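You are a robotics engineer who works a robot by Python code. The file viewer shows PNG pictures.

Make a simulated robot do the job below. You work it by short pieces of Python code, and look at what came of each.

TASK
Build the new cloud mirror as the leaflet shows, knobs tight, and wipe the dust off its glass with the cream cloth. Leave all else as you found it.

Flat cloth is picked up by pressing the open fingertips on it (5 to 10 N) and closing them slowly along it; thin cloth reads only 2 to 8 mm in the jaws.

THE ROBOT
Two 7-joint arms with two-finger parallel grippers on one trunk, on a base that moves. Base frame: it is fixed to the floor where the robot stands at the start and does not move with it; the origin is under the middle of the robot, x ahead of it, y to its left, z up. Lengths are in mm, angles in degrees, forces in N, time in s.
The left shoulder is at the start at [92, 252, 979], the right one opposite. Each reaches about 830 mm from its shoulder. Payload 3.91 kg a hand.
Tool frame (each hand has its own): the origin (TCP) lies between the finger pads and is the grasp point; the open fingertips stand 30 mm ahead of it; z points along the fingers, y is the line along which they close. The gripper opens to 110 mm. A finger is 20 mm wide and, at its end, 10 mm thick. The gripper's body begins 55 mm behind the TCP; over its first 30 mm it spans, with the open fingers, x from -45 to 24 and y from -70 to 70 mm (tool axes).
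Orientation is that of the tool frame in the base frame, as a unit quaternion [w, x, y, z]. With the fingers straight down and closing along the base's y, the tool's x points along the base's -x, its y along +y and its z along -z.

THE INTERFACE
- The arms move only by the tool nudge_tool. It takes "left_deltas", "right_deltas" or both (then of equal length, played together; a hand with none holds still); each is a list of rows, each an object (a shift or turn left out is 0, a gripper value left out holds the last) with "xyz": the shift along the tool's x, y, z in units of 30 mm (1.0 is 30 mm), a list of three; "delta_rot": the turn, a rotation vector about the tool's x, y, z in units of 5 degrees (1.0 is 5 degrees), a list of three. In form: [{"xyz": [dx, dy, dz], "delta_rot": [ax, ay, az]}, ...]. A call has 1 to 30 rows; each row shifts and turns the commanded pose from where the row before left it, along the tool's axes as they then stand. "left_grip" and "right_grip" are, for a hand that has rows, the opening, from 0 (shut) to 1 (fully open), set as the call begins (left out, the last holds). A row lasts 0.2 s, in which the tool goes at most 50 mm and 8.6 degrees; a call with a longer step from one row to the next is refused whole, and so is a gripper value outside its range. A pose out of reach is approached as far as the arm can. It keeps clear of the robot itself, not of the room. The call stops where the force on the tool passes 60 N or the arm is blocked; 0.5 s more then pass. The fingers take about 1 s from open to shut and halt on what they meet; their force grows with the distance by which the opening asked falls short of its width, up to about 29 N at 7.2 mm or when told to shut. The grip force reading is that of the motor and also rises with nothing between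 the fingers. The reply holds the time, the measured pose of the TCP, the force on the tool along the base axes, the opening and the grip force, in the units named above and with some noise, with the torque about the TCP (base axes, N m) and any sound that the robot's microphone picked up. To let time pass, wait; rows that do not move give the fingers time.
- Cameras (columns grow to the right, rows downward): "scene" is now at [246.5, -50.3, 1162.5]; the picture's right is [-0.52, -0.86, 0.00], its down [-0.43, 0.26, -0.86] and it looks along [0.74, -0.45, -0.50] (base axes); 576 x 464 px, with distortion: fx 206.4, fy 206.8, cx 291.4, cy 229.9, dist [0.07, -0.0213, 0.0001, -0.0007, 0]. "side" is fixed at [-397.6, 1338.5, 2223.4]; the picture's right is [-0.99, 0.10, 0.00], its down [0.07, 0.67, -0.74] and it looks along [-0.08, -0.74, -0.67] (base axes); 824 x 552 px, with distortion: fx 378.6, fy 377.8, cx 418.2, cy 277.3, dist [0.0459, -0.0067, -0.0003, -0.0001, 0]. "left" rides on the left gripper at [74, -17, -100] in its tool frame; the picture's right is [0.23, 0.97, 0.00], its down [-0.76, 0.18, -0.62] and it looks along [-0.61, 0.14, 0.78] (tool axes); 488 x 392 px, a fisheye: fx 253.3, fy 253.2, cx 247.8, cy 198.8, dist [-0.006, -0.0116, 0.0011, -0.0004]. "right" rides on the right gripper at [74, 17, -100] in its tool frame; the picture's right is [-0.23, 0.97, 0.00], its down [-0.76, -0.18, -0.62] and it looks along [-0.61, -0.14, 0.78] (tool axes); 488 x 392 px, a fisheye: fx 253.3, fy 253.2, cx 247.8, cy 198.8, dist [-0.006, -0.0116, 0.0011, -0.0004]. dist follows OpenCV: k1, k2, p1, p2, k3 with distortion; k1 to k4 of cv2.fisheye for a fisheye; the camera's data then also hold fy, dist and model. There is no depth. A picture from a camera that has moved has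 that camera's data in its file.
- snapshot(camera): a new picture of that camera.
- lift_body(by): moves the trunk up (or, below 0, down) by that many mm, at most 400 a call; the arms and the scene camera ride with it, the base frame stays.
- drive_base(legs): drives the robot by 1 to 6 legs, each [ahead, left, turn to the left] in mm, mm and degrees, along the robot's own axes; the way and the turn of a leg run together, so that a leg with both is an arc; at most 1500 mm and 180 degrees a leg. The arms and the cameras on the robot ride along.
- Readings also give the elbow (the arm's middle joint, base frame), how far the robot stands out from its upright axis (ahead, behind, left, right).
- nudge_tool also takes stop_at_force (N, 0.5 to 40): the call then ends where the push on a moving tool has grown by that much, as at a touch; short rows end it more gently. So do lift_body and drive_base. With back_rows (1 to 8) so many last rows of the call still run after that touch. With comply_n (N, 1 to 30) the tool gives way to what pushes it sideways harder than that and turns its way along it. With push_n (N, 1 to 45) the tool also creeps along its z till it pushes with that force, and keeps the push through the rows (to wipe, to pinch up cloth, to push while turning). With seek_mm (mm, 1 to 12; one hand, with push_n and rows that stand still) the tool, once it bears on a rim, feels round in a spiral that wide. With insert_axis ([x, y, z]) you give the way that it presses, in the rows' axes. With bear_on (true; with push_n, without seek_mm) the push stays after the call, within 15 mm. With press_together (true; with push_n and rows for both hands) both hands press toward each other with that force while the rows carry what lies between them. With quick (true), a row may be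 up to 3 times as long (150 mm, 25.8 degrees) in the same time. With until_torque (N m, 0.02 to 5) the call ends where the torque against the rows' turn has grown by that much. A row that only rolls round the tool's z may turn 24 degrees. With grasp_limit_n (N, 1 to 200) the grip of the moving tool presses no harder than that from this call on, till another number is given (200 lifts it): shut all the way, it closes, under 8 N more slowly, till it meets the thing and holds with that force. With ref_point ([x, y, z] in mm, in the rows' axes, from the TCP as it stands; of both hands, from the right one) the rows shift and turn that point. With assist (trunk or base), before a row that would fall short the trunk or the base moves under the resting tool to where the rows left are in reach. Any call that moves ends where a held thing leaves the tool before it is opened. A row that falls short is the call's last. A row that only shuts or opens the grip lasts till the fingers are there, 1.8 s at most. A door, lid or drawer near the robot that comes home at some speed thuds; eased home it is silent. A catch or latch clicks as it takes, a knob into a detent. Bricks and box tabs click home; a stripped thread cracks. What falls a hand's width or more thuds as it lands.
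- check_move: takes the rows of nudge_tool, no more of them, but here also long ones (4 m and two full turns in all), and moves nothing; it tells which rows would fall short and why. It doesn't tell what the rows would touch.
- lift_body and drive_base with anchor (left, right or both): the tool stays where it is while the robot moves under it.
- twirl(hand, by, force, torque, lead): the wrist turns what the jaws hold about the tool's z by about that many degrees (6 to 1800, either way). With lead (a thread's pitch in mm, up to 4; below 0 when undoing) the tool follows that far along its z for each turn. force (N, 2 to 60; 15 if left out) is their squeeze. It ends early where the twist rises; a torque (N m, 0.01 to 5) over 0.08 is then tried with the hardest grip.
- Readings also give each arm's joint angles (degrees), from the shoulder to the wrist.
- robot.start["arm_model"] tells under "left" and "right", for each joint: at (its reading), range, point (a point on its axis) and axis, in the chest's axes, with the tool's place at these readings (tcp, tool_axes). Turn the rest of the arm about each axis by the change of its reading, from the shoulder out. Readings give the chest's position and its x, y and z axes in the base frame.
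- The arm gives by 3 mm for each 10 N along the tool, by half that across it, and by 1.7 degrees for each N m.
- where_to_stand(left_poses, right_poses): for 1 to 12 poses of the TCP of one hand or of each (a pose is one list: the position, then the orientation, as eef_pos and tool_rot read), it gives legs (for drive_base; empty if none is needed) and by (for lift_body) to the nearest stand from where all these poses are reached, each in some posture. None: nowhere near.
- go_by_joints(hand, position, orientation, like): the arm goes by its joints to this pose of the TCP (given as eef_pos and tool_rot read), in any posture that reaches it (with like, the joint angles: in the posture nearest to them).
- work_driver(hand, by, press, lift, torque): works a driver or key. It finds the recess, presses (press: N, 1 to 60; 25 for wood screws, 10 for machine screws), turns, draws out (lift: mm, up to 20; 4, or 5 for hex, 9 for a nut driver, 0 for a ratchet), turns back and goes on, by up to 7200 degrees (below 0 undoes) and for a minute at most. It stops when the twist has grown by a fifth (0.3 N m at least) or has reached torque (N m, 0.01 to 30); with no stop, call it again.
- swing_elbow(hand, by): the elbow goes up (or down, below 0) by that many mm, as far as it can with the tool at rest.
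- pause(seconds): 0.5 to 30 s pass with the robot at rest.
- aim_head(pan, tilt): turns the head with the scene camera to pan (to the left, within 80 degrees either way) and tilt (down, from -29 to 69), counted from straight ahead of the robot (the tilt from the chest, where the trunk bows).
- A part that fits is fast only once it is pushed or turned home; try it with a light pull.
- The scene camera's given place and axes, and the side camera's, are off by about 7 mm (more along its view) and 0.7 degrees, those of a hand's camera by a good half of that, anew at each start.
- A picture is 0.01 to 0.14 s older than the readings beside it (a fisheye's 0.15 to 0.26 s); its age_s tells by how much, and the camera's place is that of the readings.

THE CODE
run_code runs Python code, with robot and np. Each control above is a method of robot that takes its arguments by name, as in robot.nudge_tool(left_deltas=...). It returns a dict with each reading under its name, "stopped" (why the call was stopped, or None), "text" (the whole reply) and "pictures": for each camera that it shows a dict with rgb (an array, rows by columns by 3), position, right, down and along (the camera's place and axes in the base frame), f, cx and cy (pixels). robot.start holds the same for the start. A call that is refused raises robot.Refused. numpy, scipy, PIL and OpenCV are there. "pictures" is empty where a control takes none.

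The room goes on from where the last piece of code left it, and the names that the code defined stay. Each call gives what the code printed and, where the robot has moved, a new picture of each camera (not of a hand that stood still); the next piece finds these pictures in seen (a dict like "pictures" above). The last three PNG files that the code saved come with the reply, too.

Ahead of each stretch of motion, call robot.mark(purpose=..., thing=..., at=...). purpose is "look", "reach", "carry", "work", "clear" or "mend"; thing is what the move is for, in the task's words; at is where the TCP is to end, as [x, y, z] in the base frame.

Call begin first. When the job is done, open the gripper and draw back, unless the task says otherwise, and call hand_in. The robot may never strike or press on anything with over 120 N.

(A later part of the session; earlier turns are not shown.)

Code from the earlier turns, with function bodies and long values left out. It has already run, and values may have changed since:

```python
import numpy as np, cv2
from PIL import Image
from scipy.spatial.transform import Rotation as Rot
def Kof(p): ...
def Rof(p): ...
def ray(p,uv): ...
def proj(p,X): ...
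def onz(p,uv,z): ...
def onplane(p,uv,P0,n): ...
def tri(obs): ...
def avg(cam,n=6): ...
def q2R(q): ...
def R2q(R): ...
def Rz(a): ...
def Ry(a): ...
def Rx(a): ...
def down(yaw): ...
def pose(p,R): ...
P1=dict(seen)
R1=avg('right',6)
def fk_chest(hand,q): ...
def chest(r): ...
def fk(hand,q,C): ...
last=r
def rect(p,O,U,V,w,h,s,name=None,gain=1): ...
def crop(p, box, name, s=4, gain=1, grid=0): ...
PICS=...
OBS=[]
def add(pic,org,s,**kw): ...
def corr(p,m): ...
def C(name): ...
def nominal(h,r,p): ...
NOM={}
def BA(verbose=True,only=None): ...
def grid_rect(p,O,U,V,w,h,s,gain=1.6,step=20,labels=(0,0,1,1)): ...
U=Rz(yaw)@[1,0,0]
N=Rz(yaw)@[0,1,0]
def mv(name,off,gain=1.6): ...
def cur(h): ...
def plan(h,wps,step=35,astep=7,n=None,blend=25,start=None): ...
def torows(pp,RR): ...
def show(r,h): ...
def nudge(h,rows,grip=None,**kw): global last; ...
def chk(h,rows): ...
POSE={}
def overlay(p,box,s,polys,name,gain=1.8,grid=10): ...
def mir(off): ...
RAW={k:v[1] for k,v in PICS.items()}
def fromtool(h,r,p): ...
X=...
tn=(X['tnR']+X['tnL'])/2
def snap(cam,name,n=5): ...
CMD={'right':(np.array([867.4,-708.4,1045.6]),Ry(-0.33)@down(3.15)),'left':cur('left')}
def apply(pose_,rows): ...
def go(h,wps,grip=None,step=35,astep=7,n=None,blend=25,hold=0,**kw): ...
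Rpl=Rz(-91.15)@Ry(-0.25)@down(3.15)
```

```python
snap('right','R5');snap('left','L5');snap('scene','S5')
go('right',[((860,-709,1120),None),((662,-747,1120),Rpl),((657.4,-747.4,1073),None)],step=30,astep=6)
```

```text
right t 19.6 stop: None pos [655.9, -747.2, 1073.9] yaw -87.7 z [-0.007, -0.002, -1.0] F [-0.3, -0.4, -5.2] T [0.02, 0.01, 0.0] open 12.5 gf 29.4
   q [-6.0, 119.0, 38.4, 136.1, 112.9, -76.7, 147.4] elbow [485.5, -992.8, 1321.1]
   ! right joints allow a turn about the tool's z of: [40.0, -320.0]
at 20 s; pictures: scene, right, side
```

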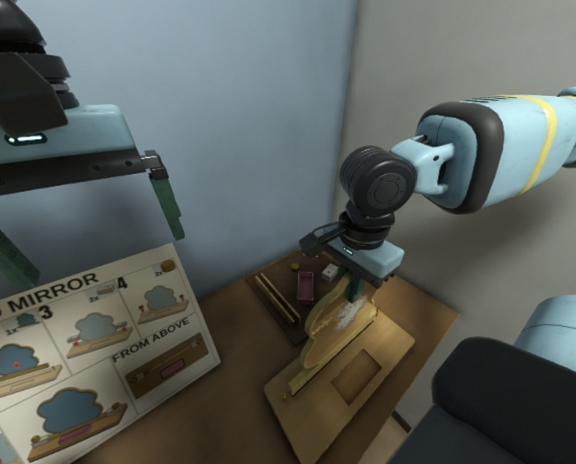

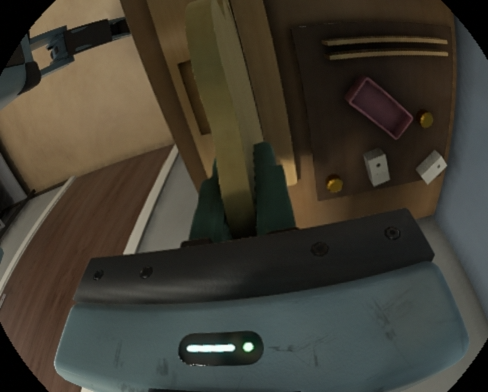

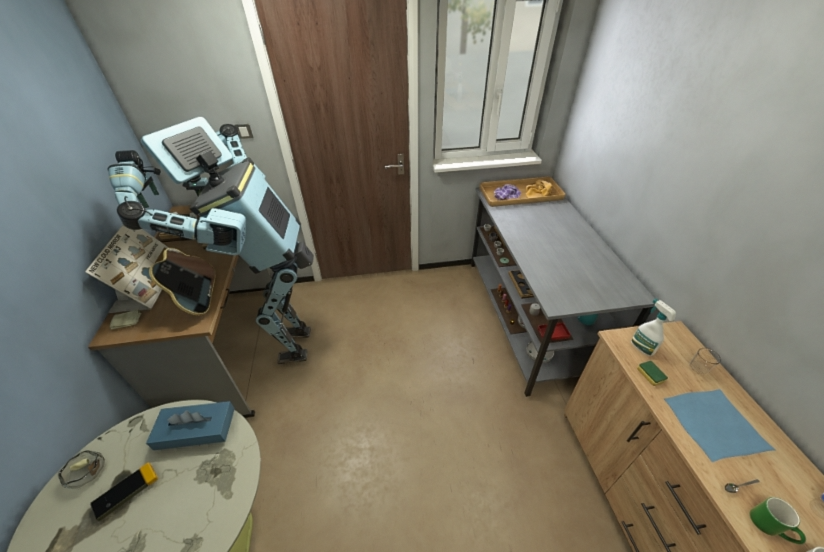

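```python
pr=snap('right','R6');pl=snap('left','L6');ps=snap('scene','S6')
slotpoly=np.array([X[k] for k in ('sRb','sRf','sLf','sLb')])
def dens(P_,n=10):
    P_=np.array(P_,float); return np.concatenate([np.linspace(P_[i],P_[(i+1)%len(P_)],n,endpoint=False) for i in range(len(P_))])
a=crop(ps,(270,360,330,410),None,12,2,10);b=crop(ps,(340,290,400,340),None,12,1.6,10)
c=overlay(ps,(270,360,330,410),12,[dens(slotpoly)],None);d=overlay(ps,(340,290,400,340),12,[dens(slotpoly)],None)
Image.fromarray(np.vstack([np.hstack([a,b]),np.hstack([c,d])])).save('a.png')
Image.fromarray(np.vstack([crop(pl,(30,0,210,40),None,8,1.8,10),overlay(pl,(30,0,210,40),8,[dens(slotpoly)],None),crop(C('L2'),(30,0,210,40),None,8,1.8,10)])).save('b.png')
Image.fromarray(np.hstack([crop(pr,(180,0,300,190),None,6,2.2,10),overlay(pr,(180,0,300,190),6,[dens(slotpoly)],None,2.2)])).save('c.png')
```

```text
at 20 s; pictures: a.png, b.png, c.png
```

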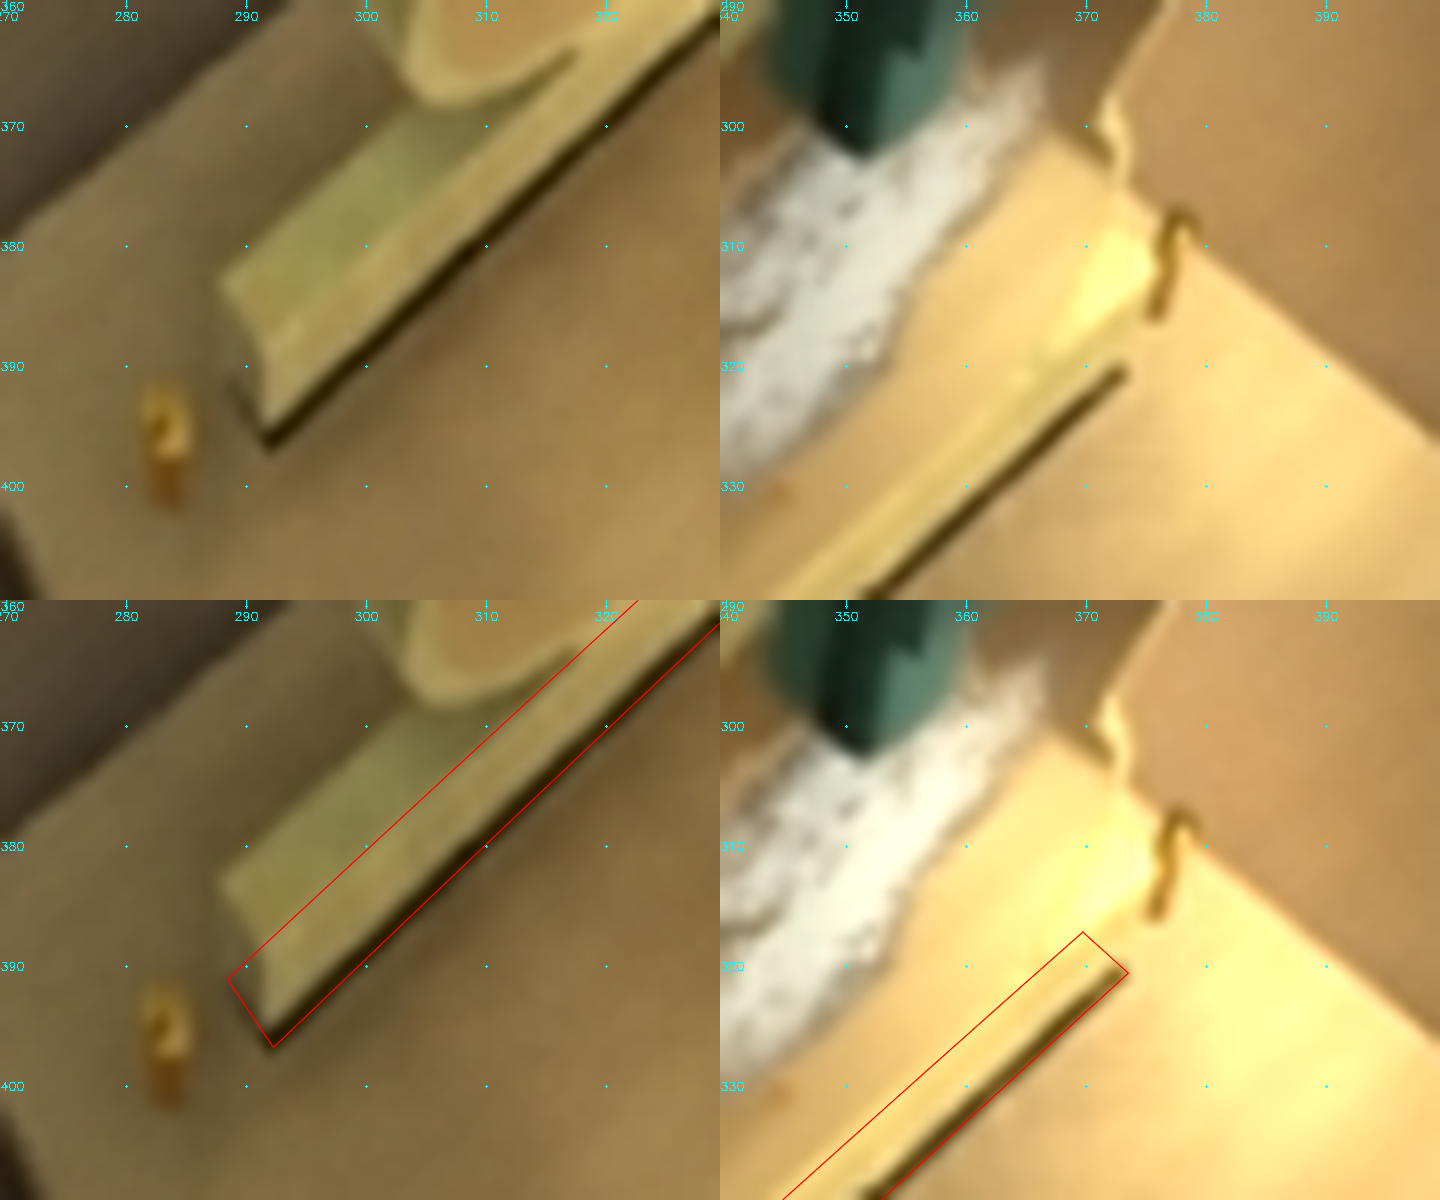

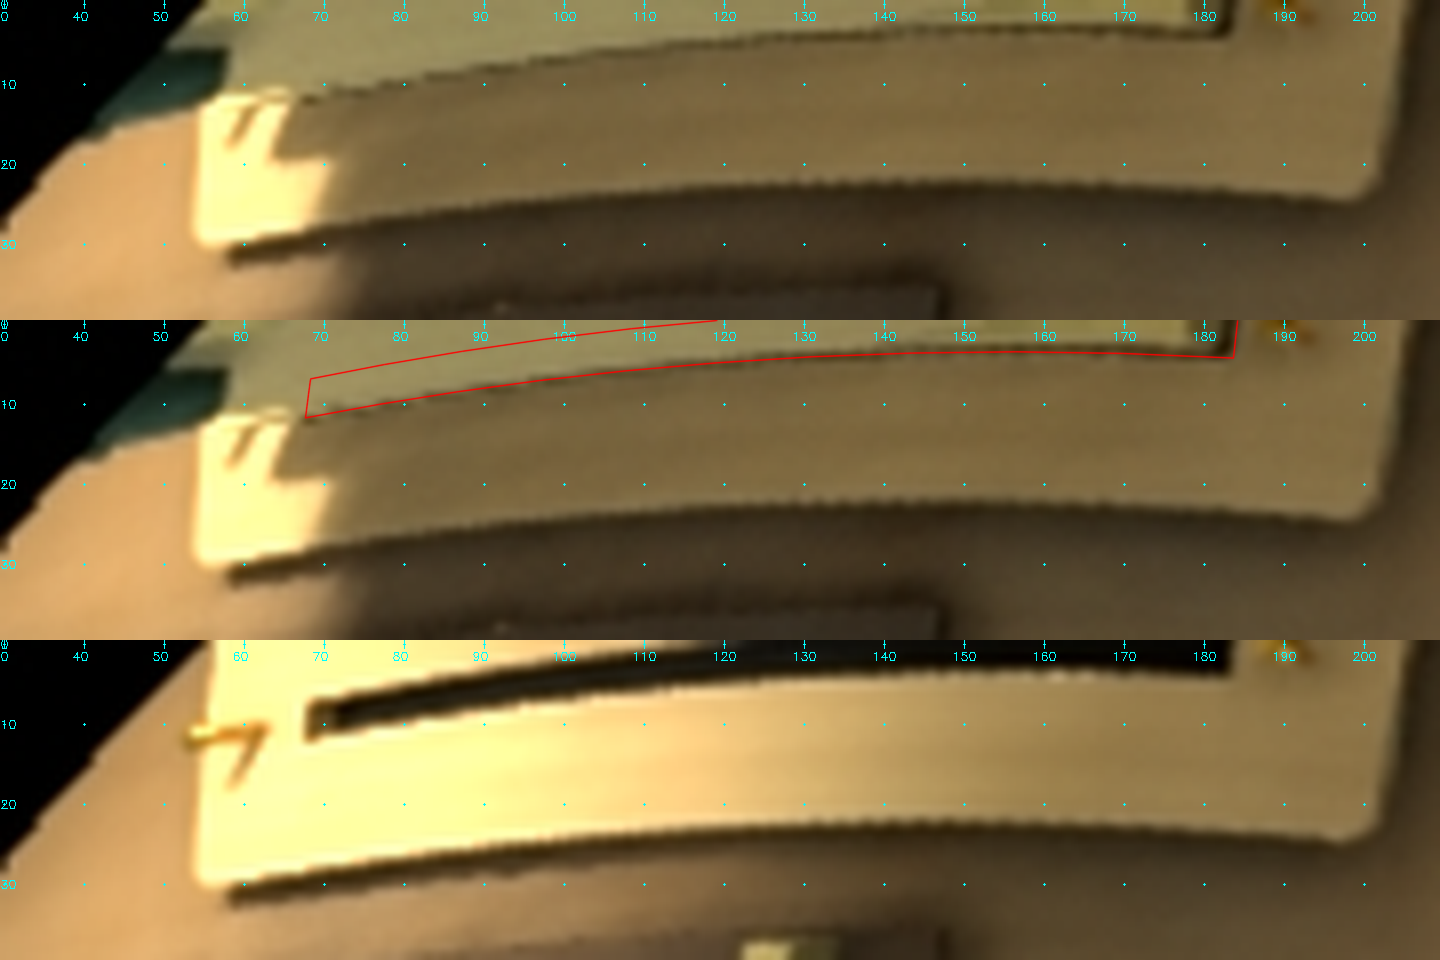

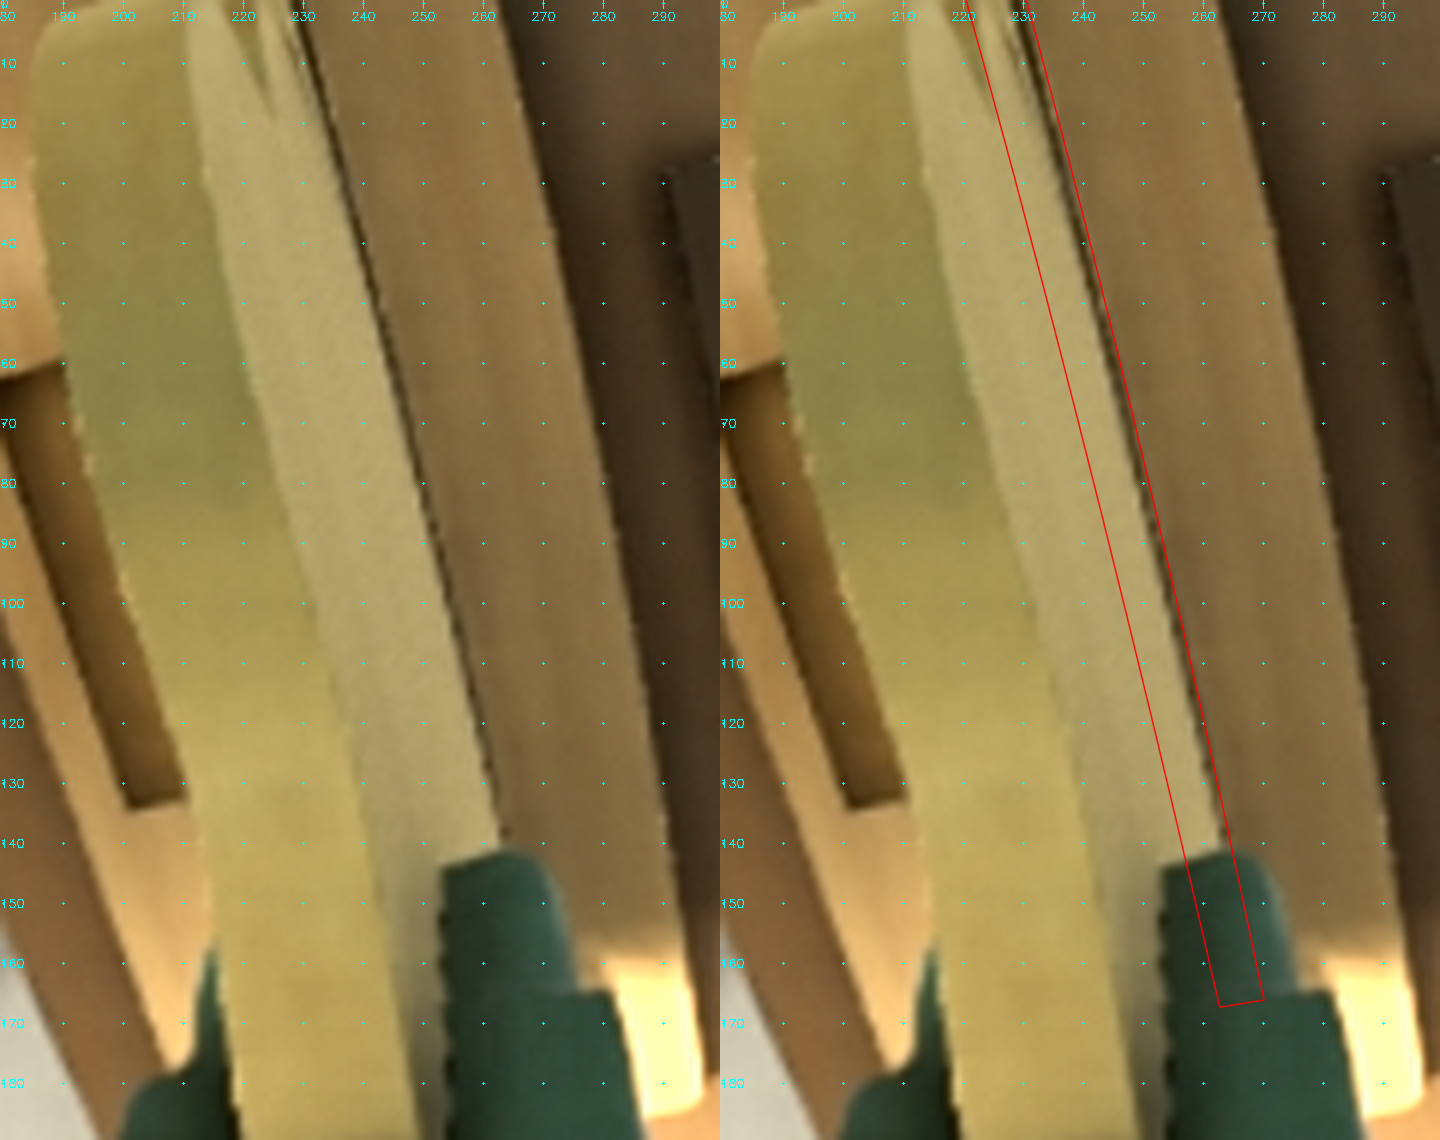

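```python
robot.mark(purpose='carry',thing='new cloud mirror',at=[657.6,-747.7,1050])
go('right',[((657.6,-747.7,1068),None),((657.6,-747.7,1042),None)],n=16,blend=1,stop_at_force=7)
```

```text
right t 22.1 stop: stopped in row 10 (right hand): the force on the tool changed by as much as was asked; the commanded pose now lies on the row's line, as far along as the tool got pos [659.0, -748.9, 1057.7] yaw -87.7 z [-0.007, -0.004, -1.0] F [-0.9, -0.9, -3.9] T [-0.14, 0.03, 0.0] open 12.5 gf 28.8
   q [-7.7, 119.3, 37.0, 136.6, 110.4, -74.7, 148.0] elbow [485.0, -991.6, 1322.7]
   ! right joints allow a turn about the tool's z of: [40.0, -320.0]
   ! stopped in row 10 (right hand): the force on the tool changed by as much as was asked; the commanded pose now lies on the row's line, as far along as the tool got
at 22 s; pictures: scene, right, side
```

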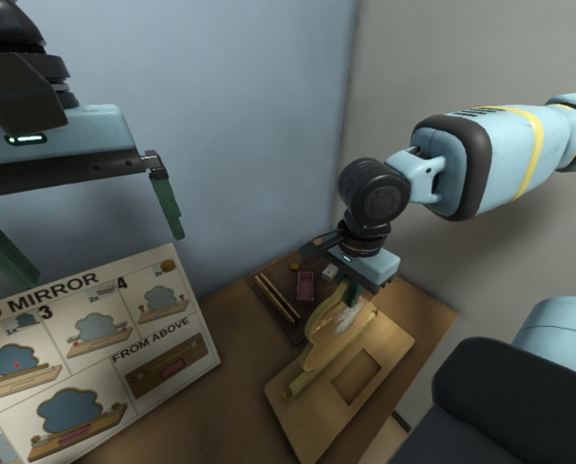

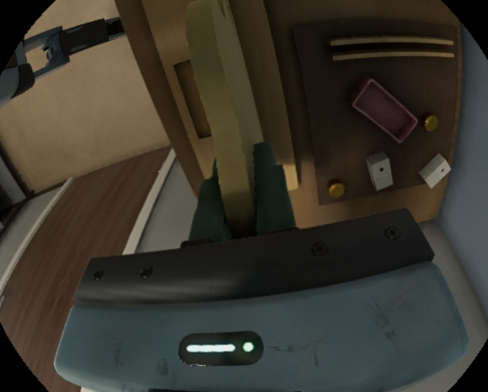

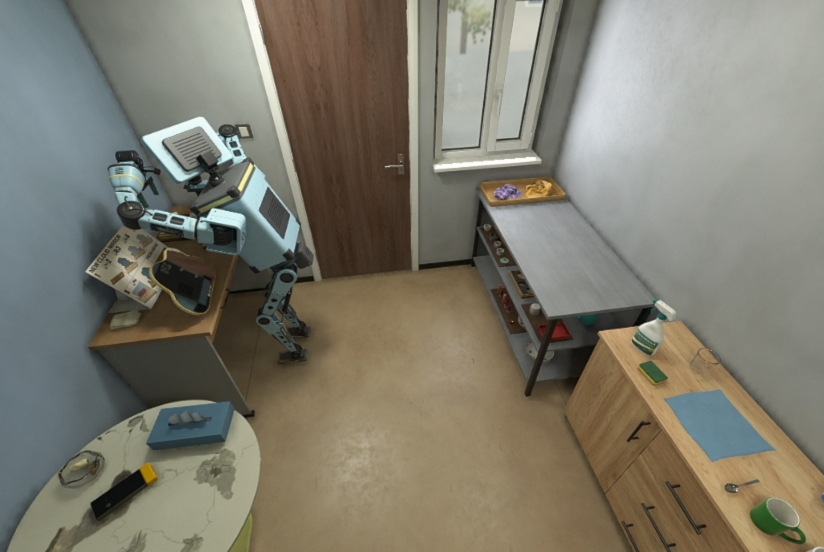

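```python
def slotview(k):
    pr=snap('right','R'+k);pl=snap('left','L'+k);ps=snap('scene','S'+k)
    print(RAW['S'+k]['position'],RAW['L'+k]['position'],last['left_eef_pos'],last['chest position'],last['robot x, y, heading'])
    a=crop(ps,(270,360,330,410),None,12,2,10);b=crop(ps,(340,290,400,340),None,12,1.3,10)
    c=overlay(ps,(270,360,330,410),12,[dens(slotpoly)],None);d=overlay(ps,(340,290,400,340),12,[dens(slotpoly)],None,1.3)
    Image.fromarray(np.vstack([np.hstack([a,b]),np.hstack([c,d])])).save('a.png')
    Image.fromarray(np.vstack([crop(pl,(30,0,210,40),None,8,1.8,10),overlay(pl,(30,0,210,40),8,[dens(slotpoly)],None)])).save('b.png')
    Image.fromarray(np.hstack([crop(pr,(180,0,300,190),None,6,2.2,10),overlay(pr,(180,0,300,190),6,[dens(slotpoly)],None,2.2)])).save('c.png')
print(RAW['S6']['position'],RAW['L6']['position'],POSE['L6']['left_eef_pos'],POSE['L6']['chest position'])
slotview('7')
```

```text
[ 495.6 -513.9 1368.7] [ 682.4 -483.7 1342.2] [757.5, -467.2, 1242.8] [357.6, -460.1, 1187.6]
[ 495.5 -514.  1368.7] [ 682.2 -483.9 1342.3] [757.3, -467.3, 1242.8] [357.5, -460.2, 1187.6] [322.5, -458.5, 0.0]
at 22 s; pictures: a.png, b.png, c.png
```

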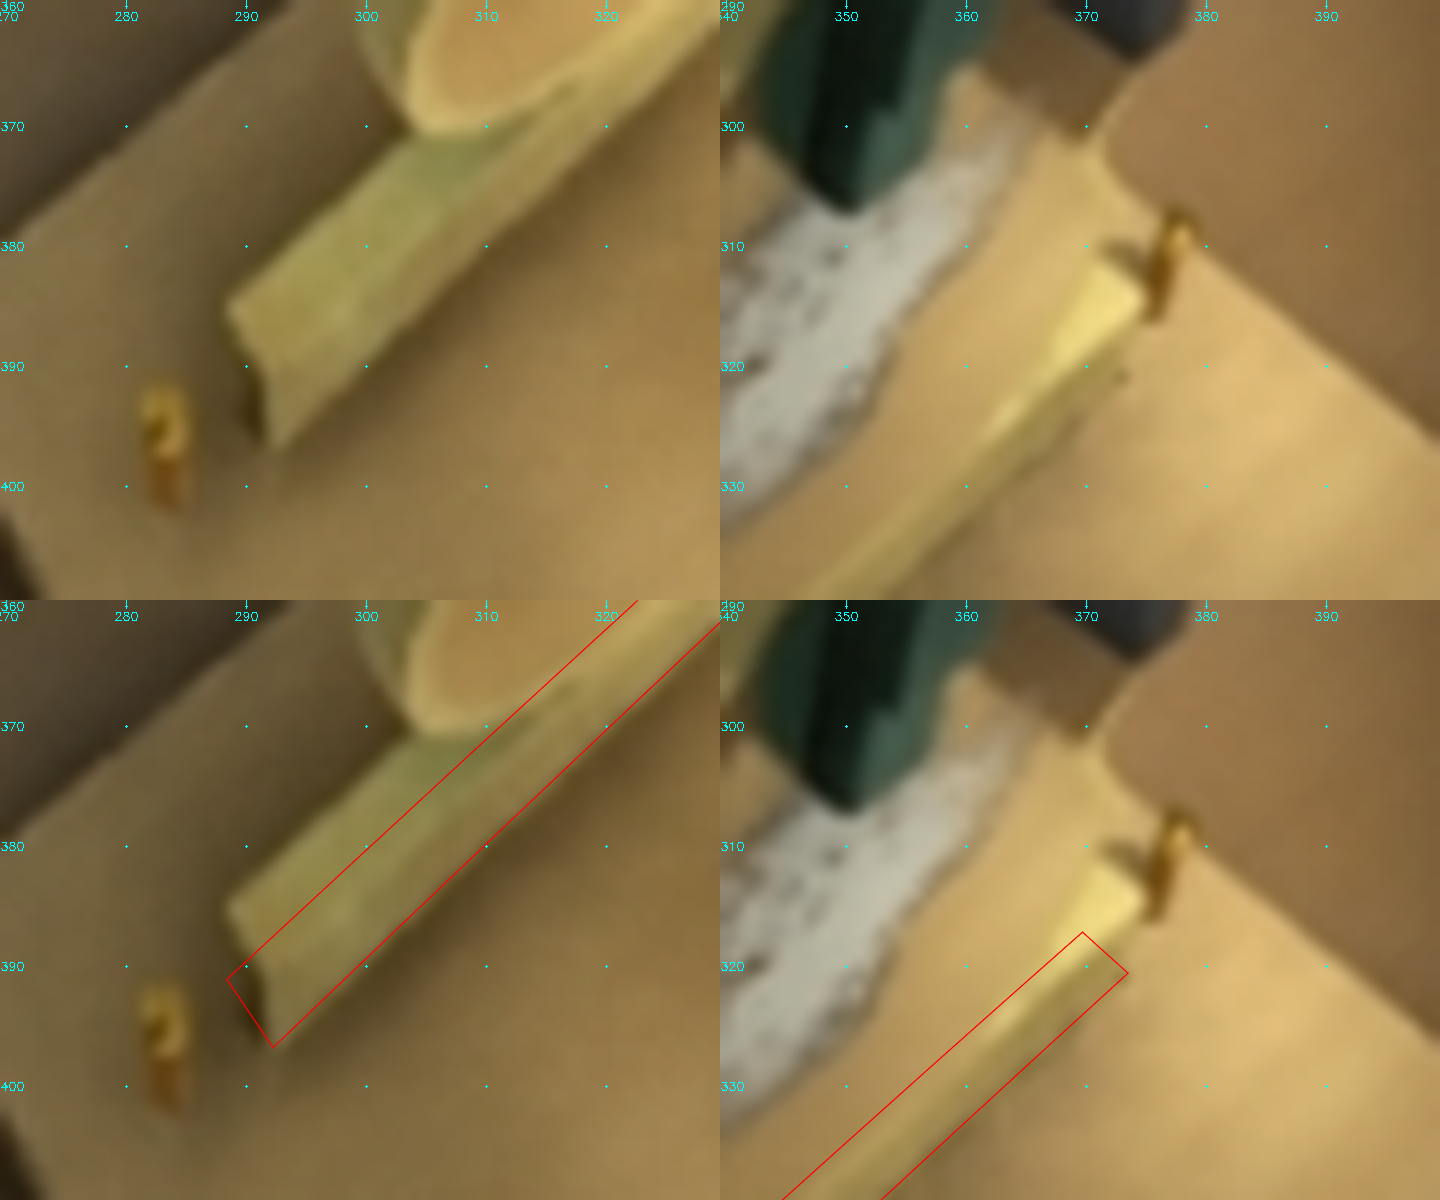

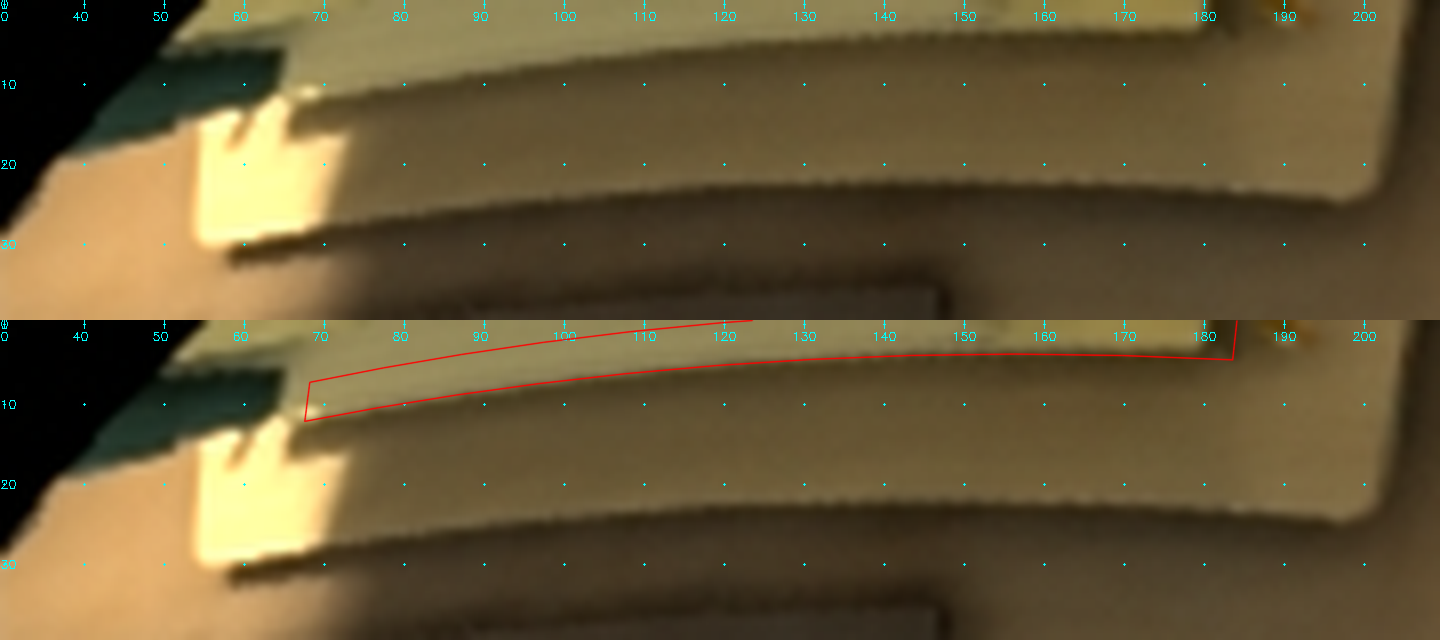

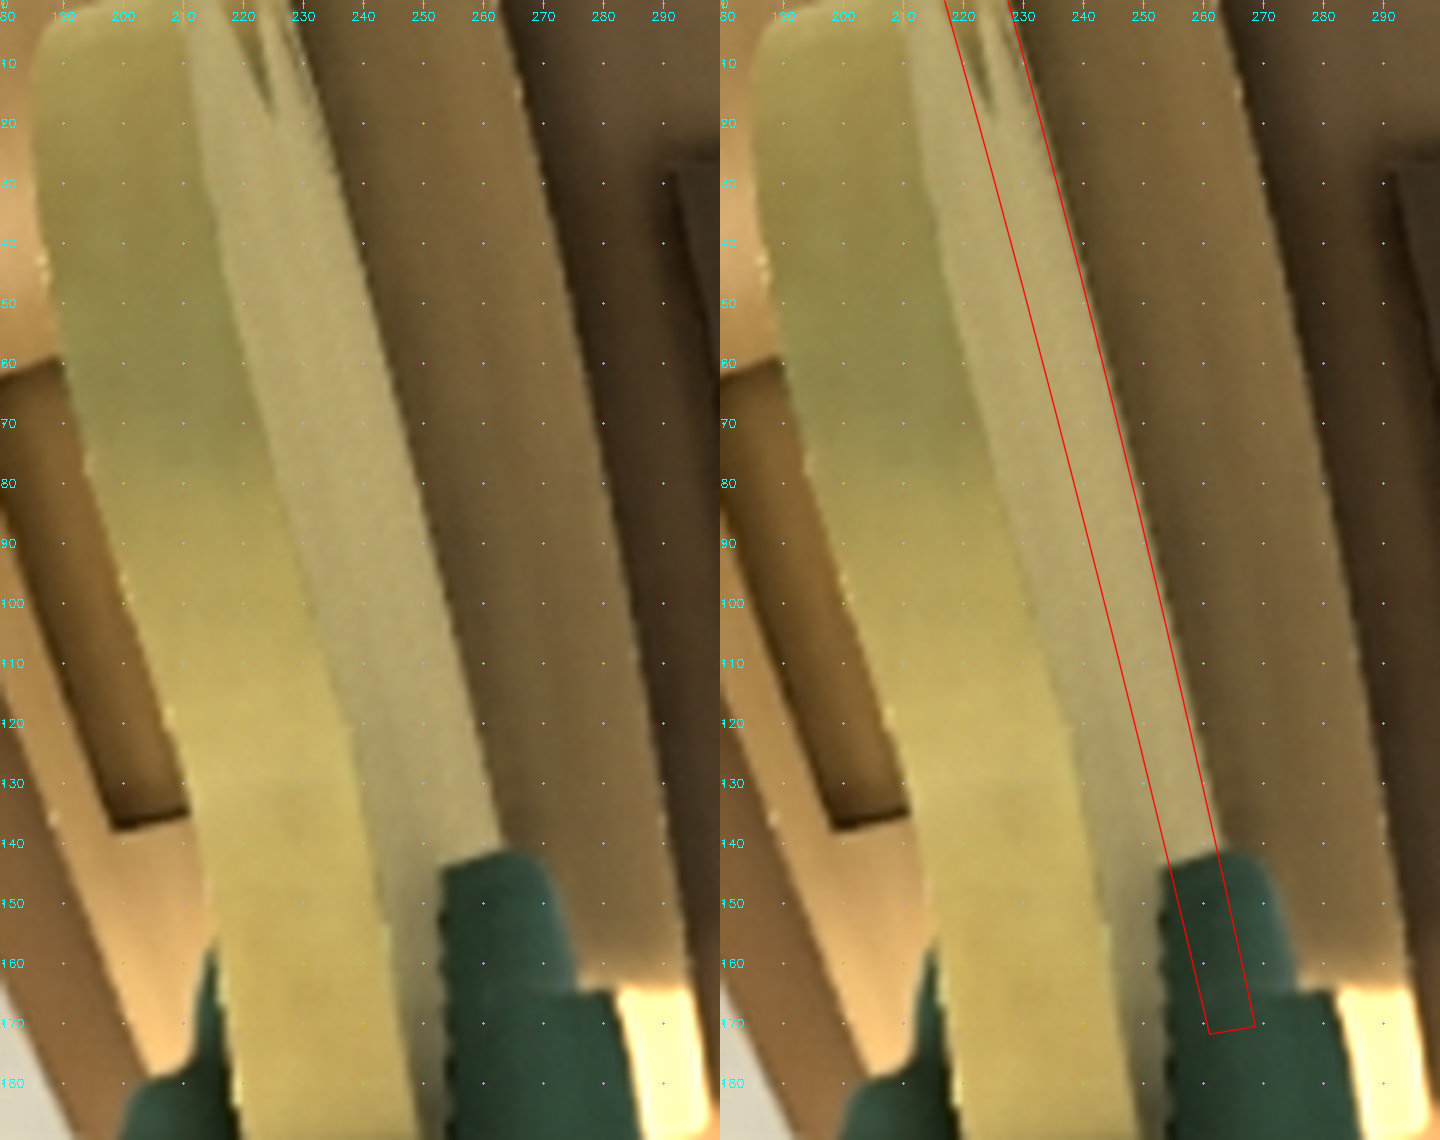

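```python
sc=slotpoly.mean(0); Ub=Rz(2.0)@[0,1,0]; Nb=Rz(2.0)@[1,0,0]
def bs(Pts): d=np.array(Pts)-sc; return np.stack([d@Nb,d@Ub,d[...,2]],-1)
print(bs(slotpoly))
for z in (860,863,866,869):
    print(z,bs(onz(C('S7'),[(288.2,385.3),(291.6,390.5),(371.6,311),(375.2,314.3)],z)).round(1).tolist())
print('S6')
for z in (850,853,856):
    print(z,bs(onz(C('S6'),[(291.6,395.3)],z)).round(1).tolist())
for z in (876,879,882):
    print(z,bs(onz(C('S6'),[(287.6,383.2),(291.2,389)],z)).round(1).tolist())
print(bs(onz(C('L7'),[(182,3.6),(180,3.2)],837)),bs(onz(C('L7'),[(179.8,3.0)],866)))
O=tn+N*6-20*U; O[2]=920
a=grid_rect(C('L5'),O,U,[0,0,-1],310,110,5,2,10,(-20,920,1,-1));b=grid_rect(C('S5'),O,U,[0,0,-1],310,110,5,2,10,(-20,920,1,-1))
Image.fromarray(np.vstack([a,b])).save('a.png')
```

```text
[[   6.  -135.1   -0. ]
 [  -5.8 -134.8   -0. ]
 [  -6.1  134.5    0. ]
 [   5.9  135.4    0. ]]
860 [[7.0, 134.5, 23.3], [-3.7, 134.0, 23.3], [7.2, -137.6, 23.3], [-4.0, -137.0, 23.3]]
863 [[6.1, 135.1, 26.3], [-4.5, 134.6, 26.3], [6.3, -135.4, 26.3], [-4.8, -134.7, 26.3]]
866 [[5.3, 135.6, 29.3], [-5.3, 135.2, 29.3], [5.4, -133.2, 29.3], [-5.6, -132.5, 29.3]]
869 [[4.4, 136.2, 32.3], [-6.1, 135.8, 32.3], [4.5, -131.0, 32.3], [-6.4, -130.3, 32.3]]
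S6
850 [[-6.9, 136.6, 13.3]]
853 [[-7.7, 137.2, 16.3]]
856 [[-8.5, 137.8, 19.3]]
876 [[5.7, 136.6, 39.3], [-5.7, 136.4, 39.3]]
879 [[4.8, 137.2, 42.3], [-6.5, 137.0, 42.3]]
882 [[3.9, 137.8, 45.3], [-7.4, 137.6, 45.3]]
[[  4.4 132.2   0.3]
 [  3.7 128.2   0.3]] [[  5.6 135.6  29.3]]
at 22 s; pictures: a.png
```

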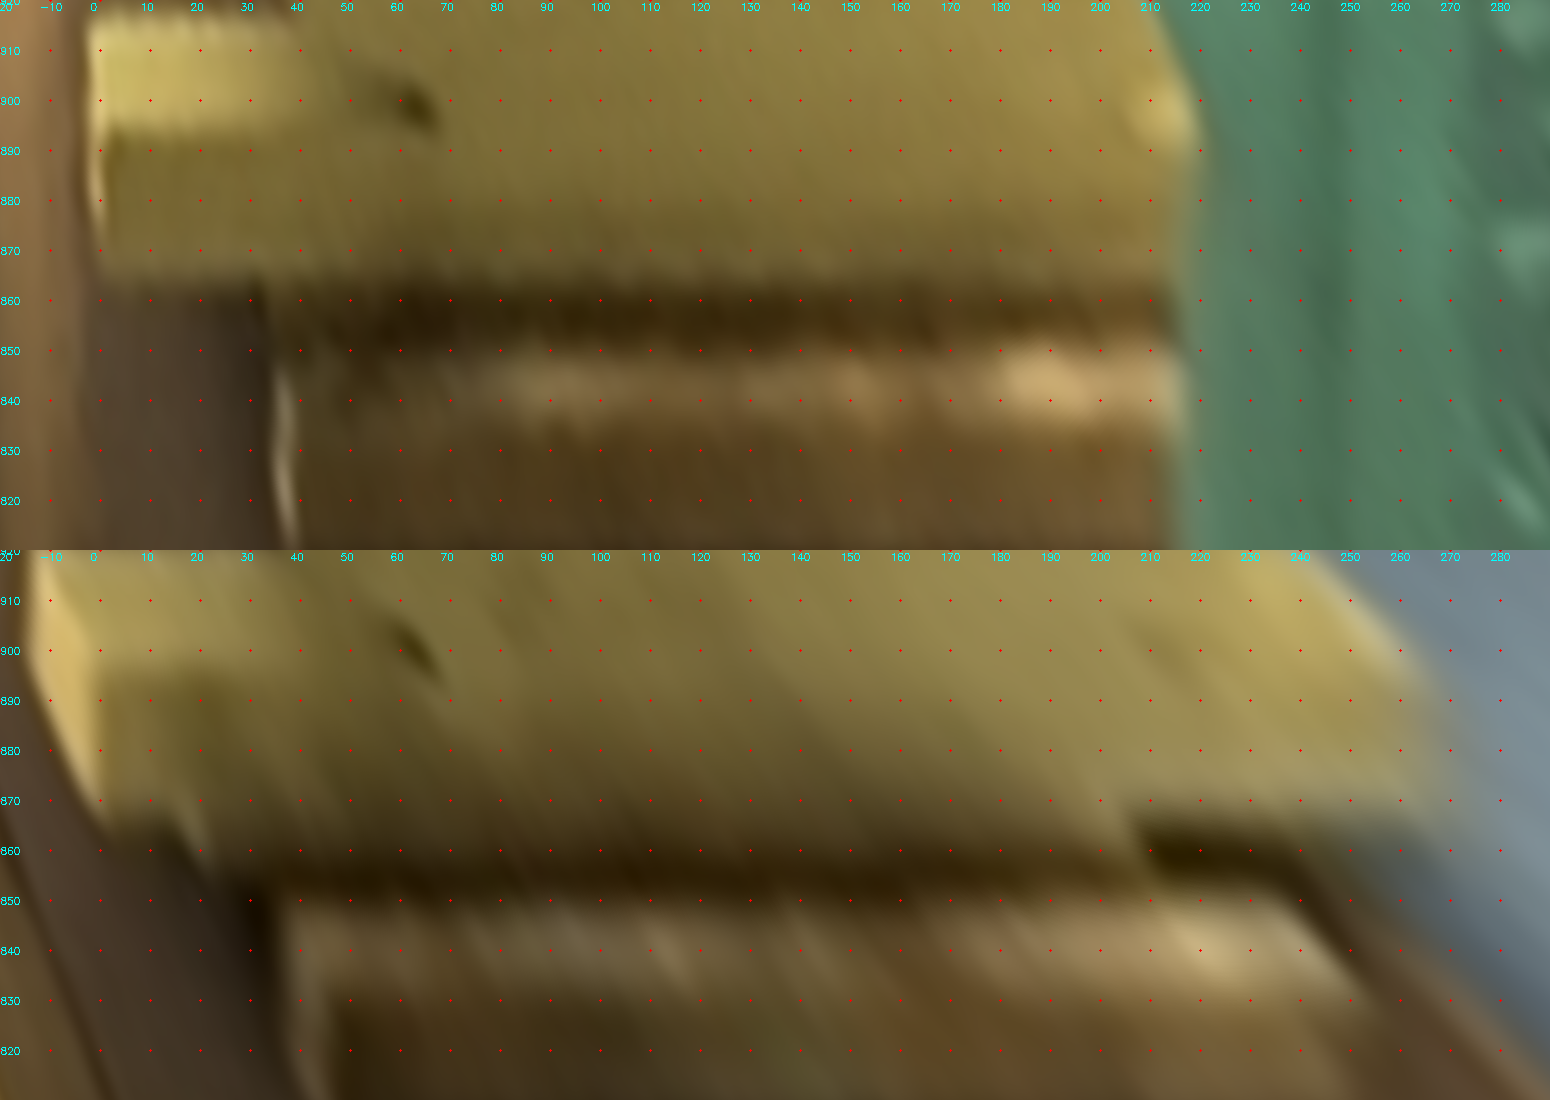

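```python
def gray(p): return cv2.cvtColor(np.asarray(p['rgb']).astype(np.float32),cv2.COLOR_RGB2GRAY)
def ortho(p,c,z,w,h,s=3):
    return rect(p,[c[0]+h/2,c[1]+w/2,z],[0,-1,0],[-1,0,0],w,h,s)
def shift(pa,pb,c,z,w=60,h=60,s=3):
    a=cv2.cvtColor(ortho(pa,c,z,w,h,s),cv2.COLOR_RGB2GRAY).astype(np.float32);b=cv2.cvtColor(ortho(pb,c,z,w,h,s),cv2.COLOR_RGB2GRAY).astype(np.float32)
    W=np.eye(2,3,dtype=np.float32); cc,W=cv2.findTransformECC(a,b,W,cv2.MOTION_TRANSLATION,(3,100,1e-5),None,5)
    return round(-W[1,2]/s,2),round(-W[0,2]/s,2),round(cc,3)
for nm,c,z,w in (('hA',X['hA'],846.5,70),('kA',X['kA'],836,44),('dish',(850,-800),846,120),('rFR',X['rFR']+[0,0,0],836.7,20),('rFL',(574,-695),836.7,16),('baseBR',(700,-925),836.7,24)):
    try: print(nm,shift(C('R6'),C('R7'),c,z,w,w))
    except Exception as e: print(nm,'fail')
def strip(name,gain=2): 
    return grid_rect(C(name),sc+Ub*190+Nb*55,-Ub,-Nb,380,90,4,gain,10,(190,55,-1,-1))
Image.fromarray(np.vstack([strip('R6'),strip('R7'),strip('R2',1.3)])).save('a.png')
Image.fromarray(np.vstack([strip('S2',1.6),strip('S6',1.6),strip('S7',1.6)])).save('b.png')
Image.fromarray(np.vstack([strip('L2',1.6),strip('L6',1.6),strip('L7',1.6)])).save('c.png')
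for k in ('R4','R5','R6','R7'):
    n=nominal('right',POSE[k],RAW[k]); print(k,n['position'],np.round(Rof(n).T,4).tolist())
```

```text
hA (np.float32(1.57), np.float32(-0.38), 0.991)
kA (np.float32(2.1), np.float32(-0.54), 0.98)
dish (np.float32(1.96), np.float32(-0.76), 0.966)
rFR (np.float32(2.56), np.float32(-0.69), 0.995)
rFL (np.float32(2.14), np.float32(-0.93), 0.996)
baseBR (np.float32(2.48), np.float32(0.02), 0.974)
R4 [ 72.5  17.1 -99.9] [[-0.2281, 0.9736, -0.0004], [-0.7603, -0.1783, -0.6246], [-0.6082, -0.1422, 0.781]]
R5 [  72.1   18.2 -101.3] [[-0.2275, 0.9738, -0.0018], [-0.7605, -0.1788, -0.6243], [-0.6082, -0.1406, 0.7812]]
R6 [  72.7   20.1 -100. ] [[-0.229, 0.9734, 0.0001], [-0.7628, -0.1794, -0.6213], [-0.6047, -0.1423, 0.7836]]
R7 [  73.4   18.5 -101. ] [[-0.2285, 0.9735, 0.0029], [-0.7618, -0.1769, -0.6232], [-0.6062, -0.1447, 0.782]]
at 22 s; pictures: a.png, b.png, c.png
```

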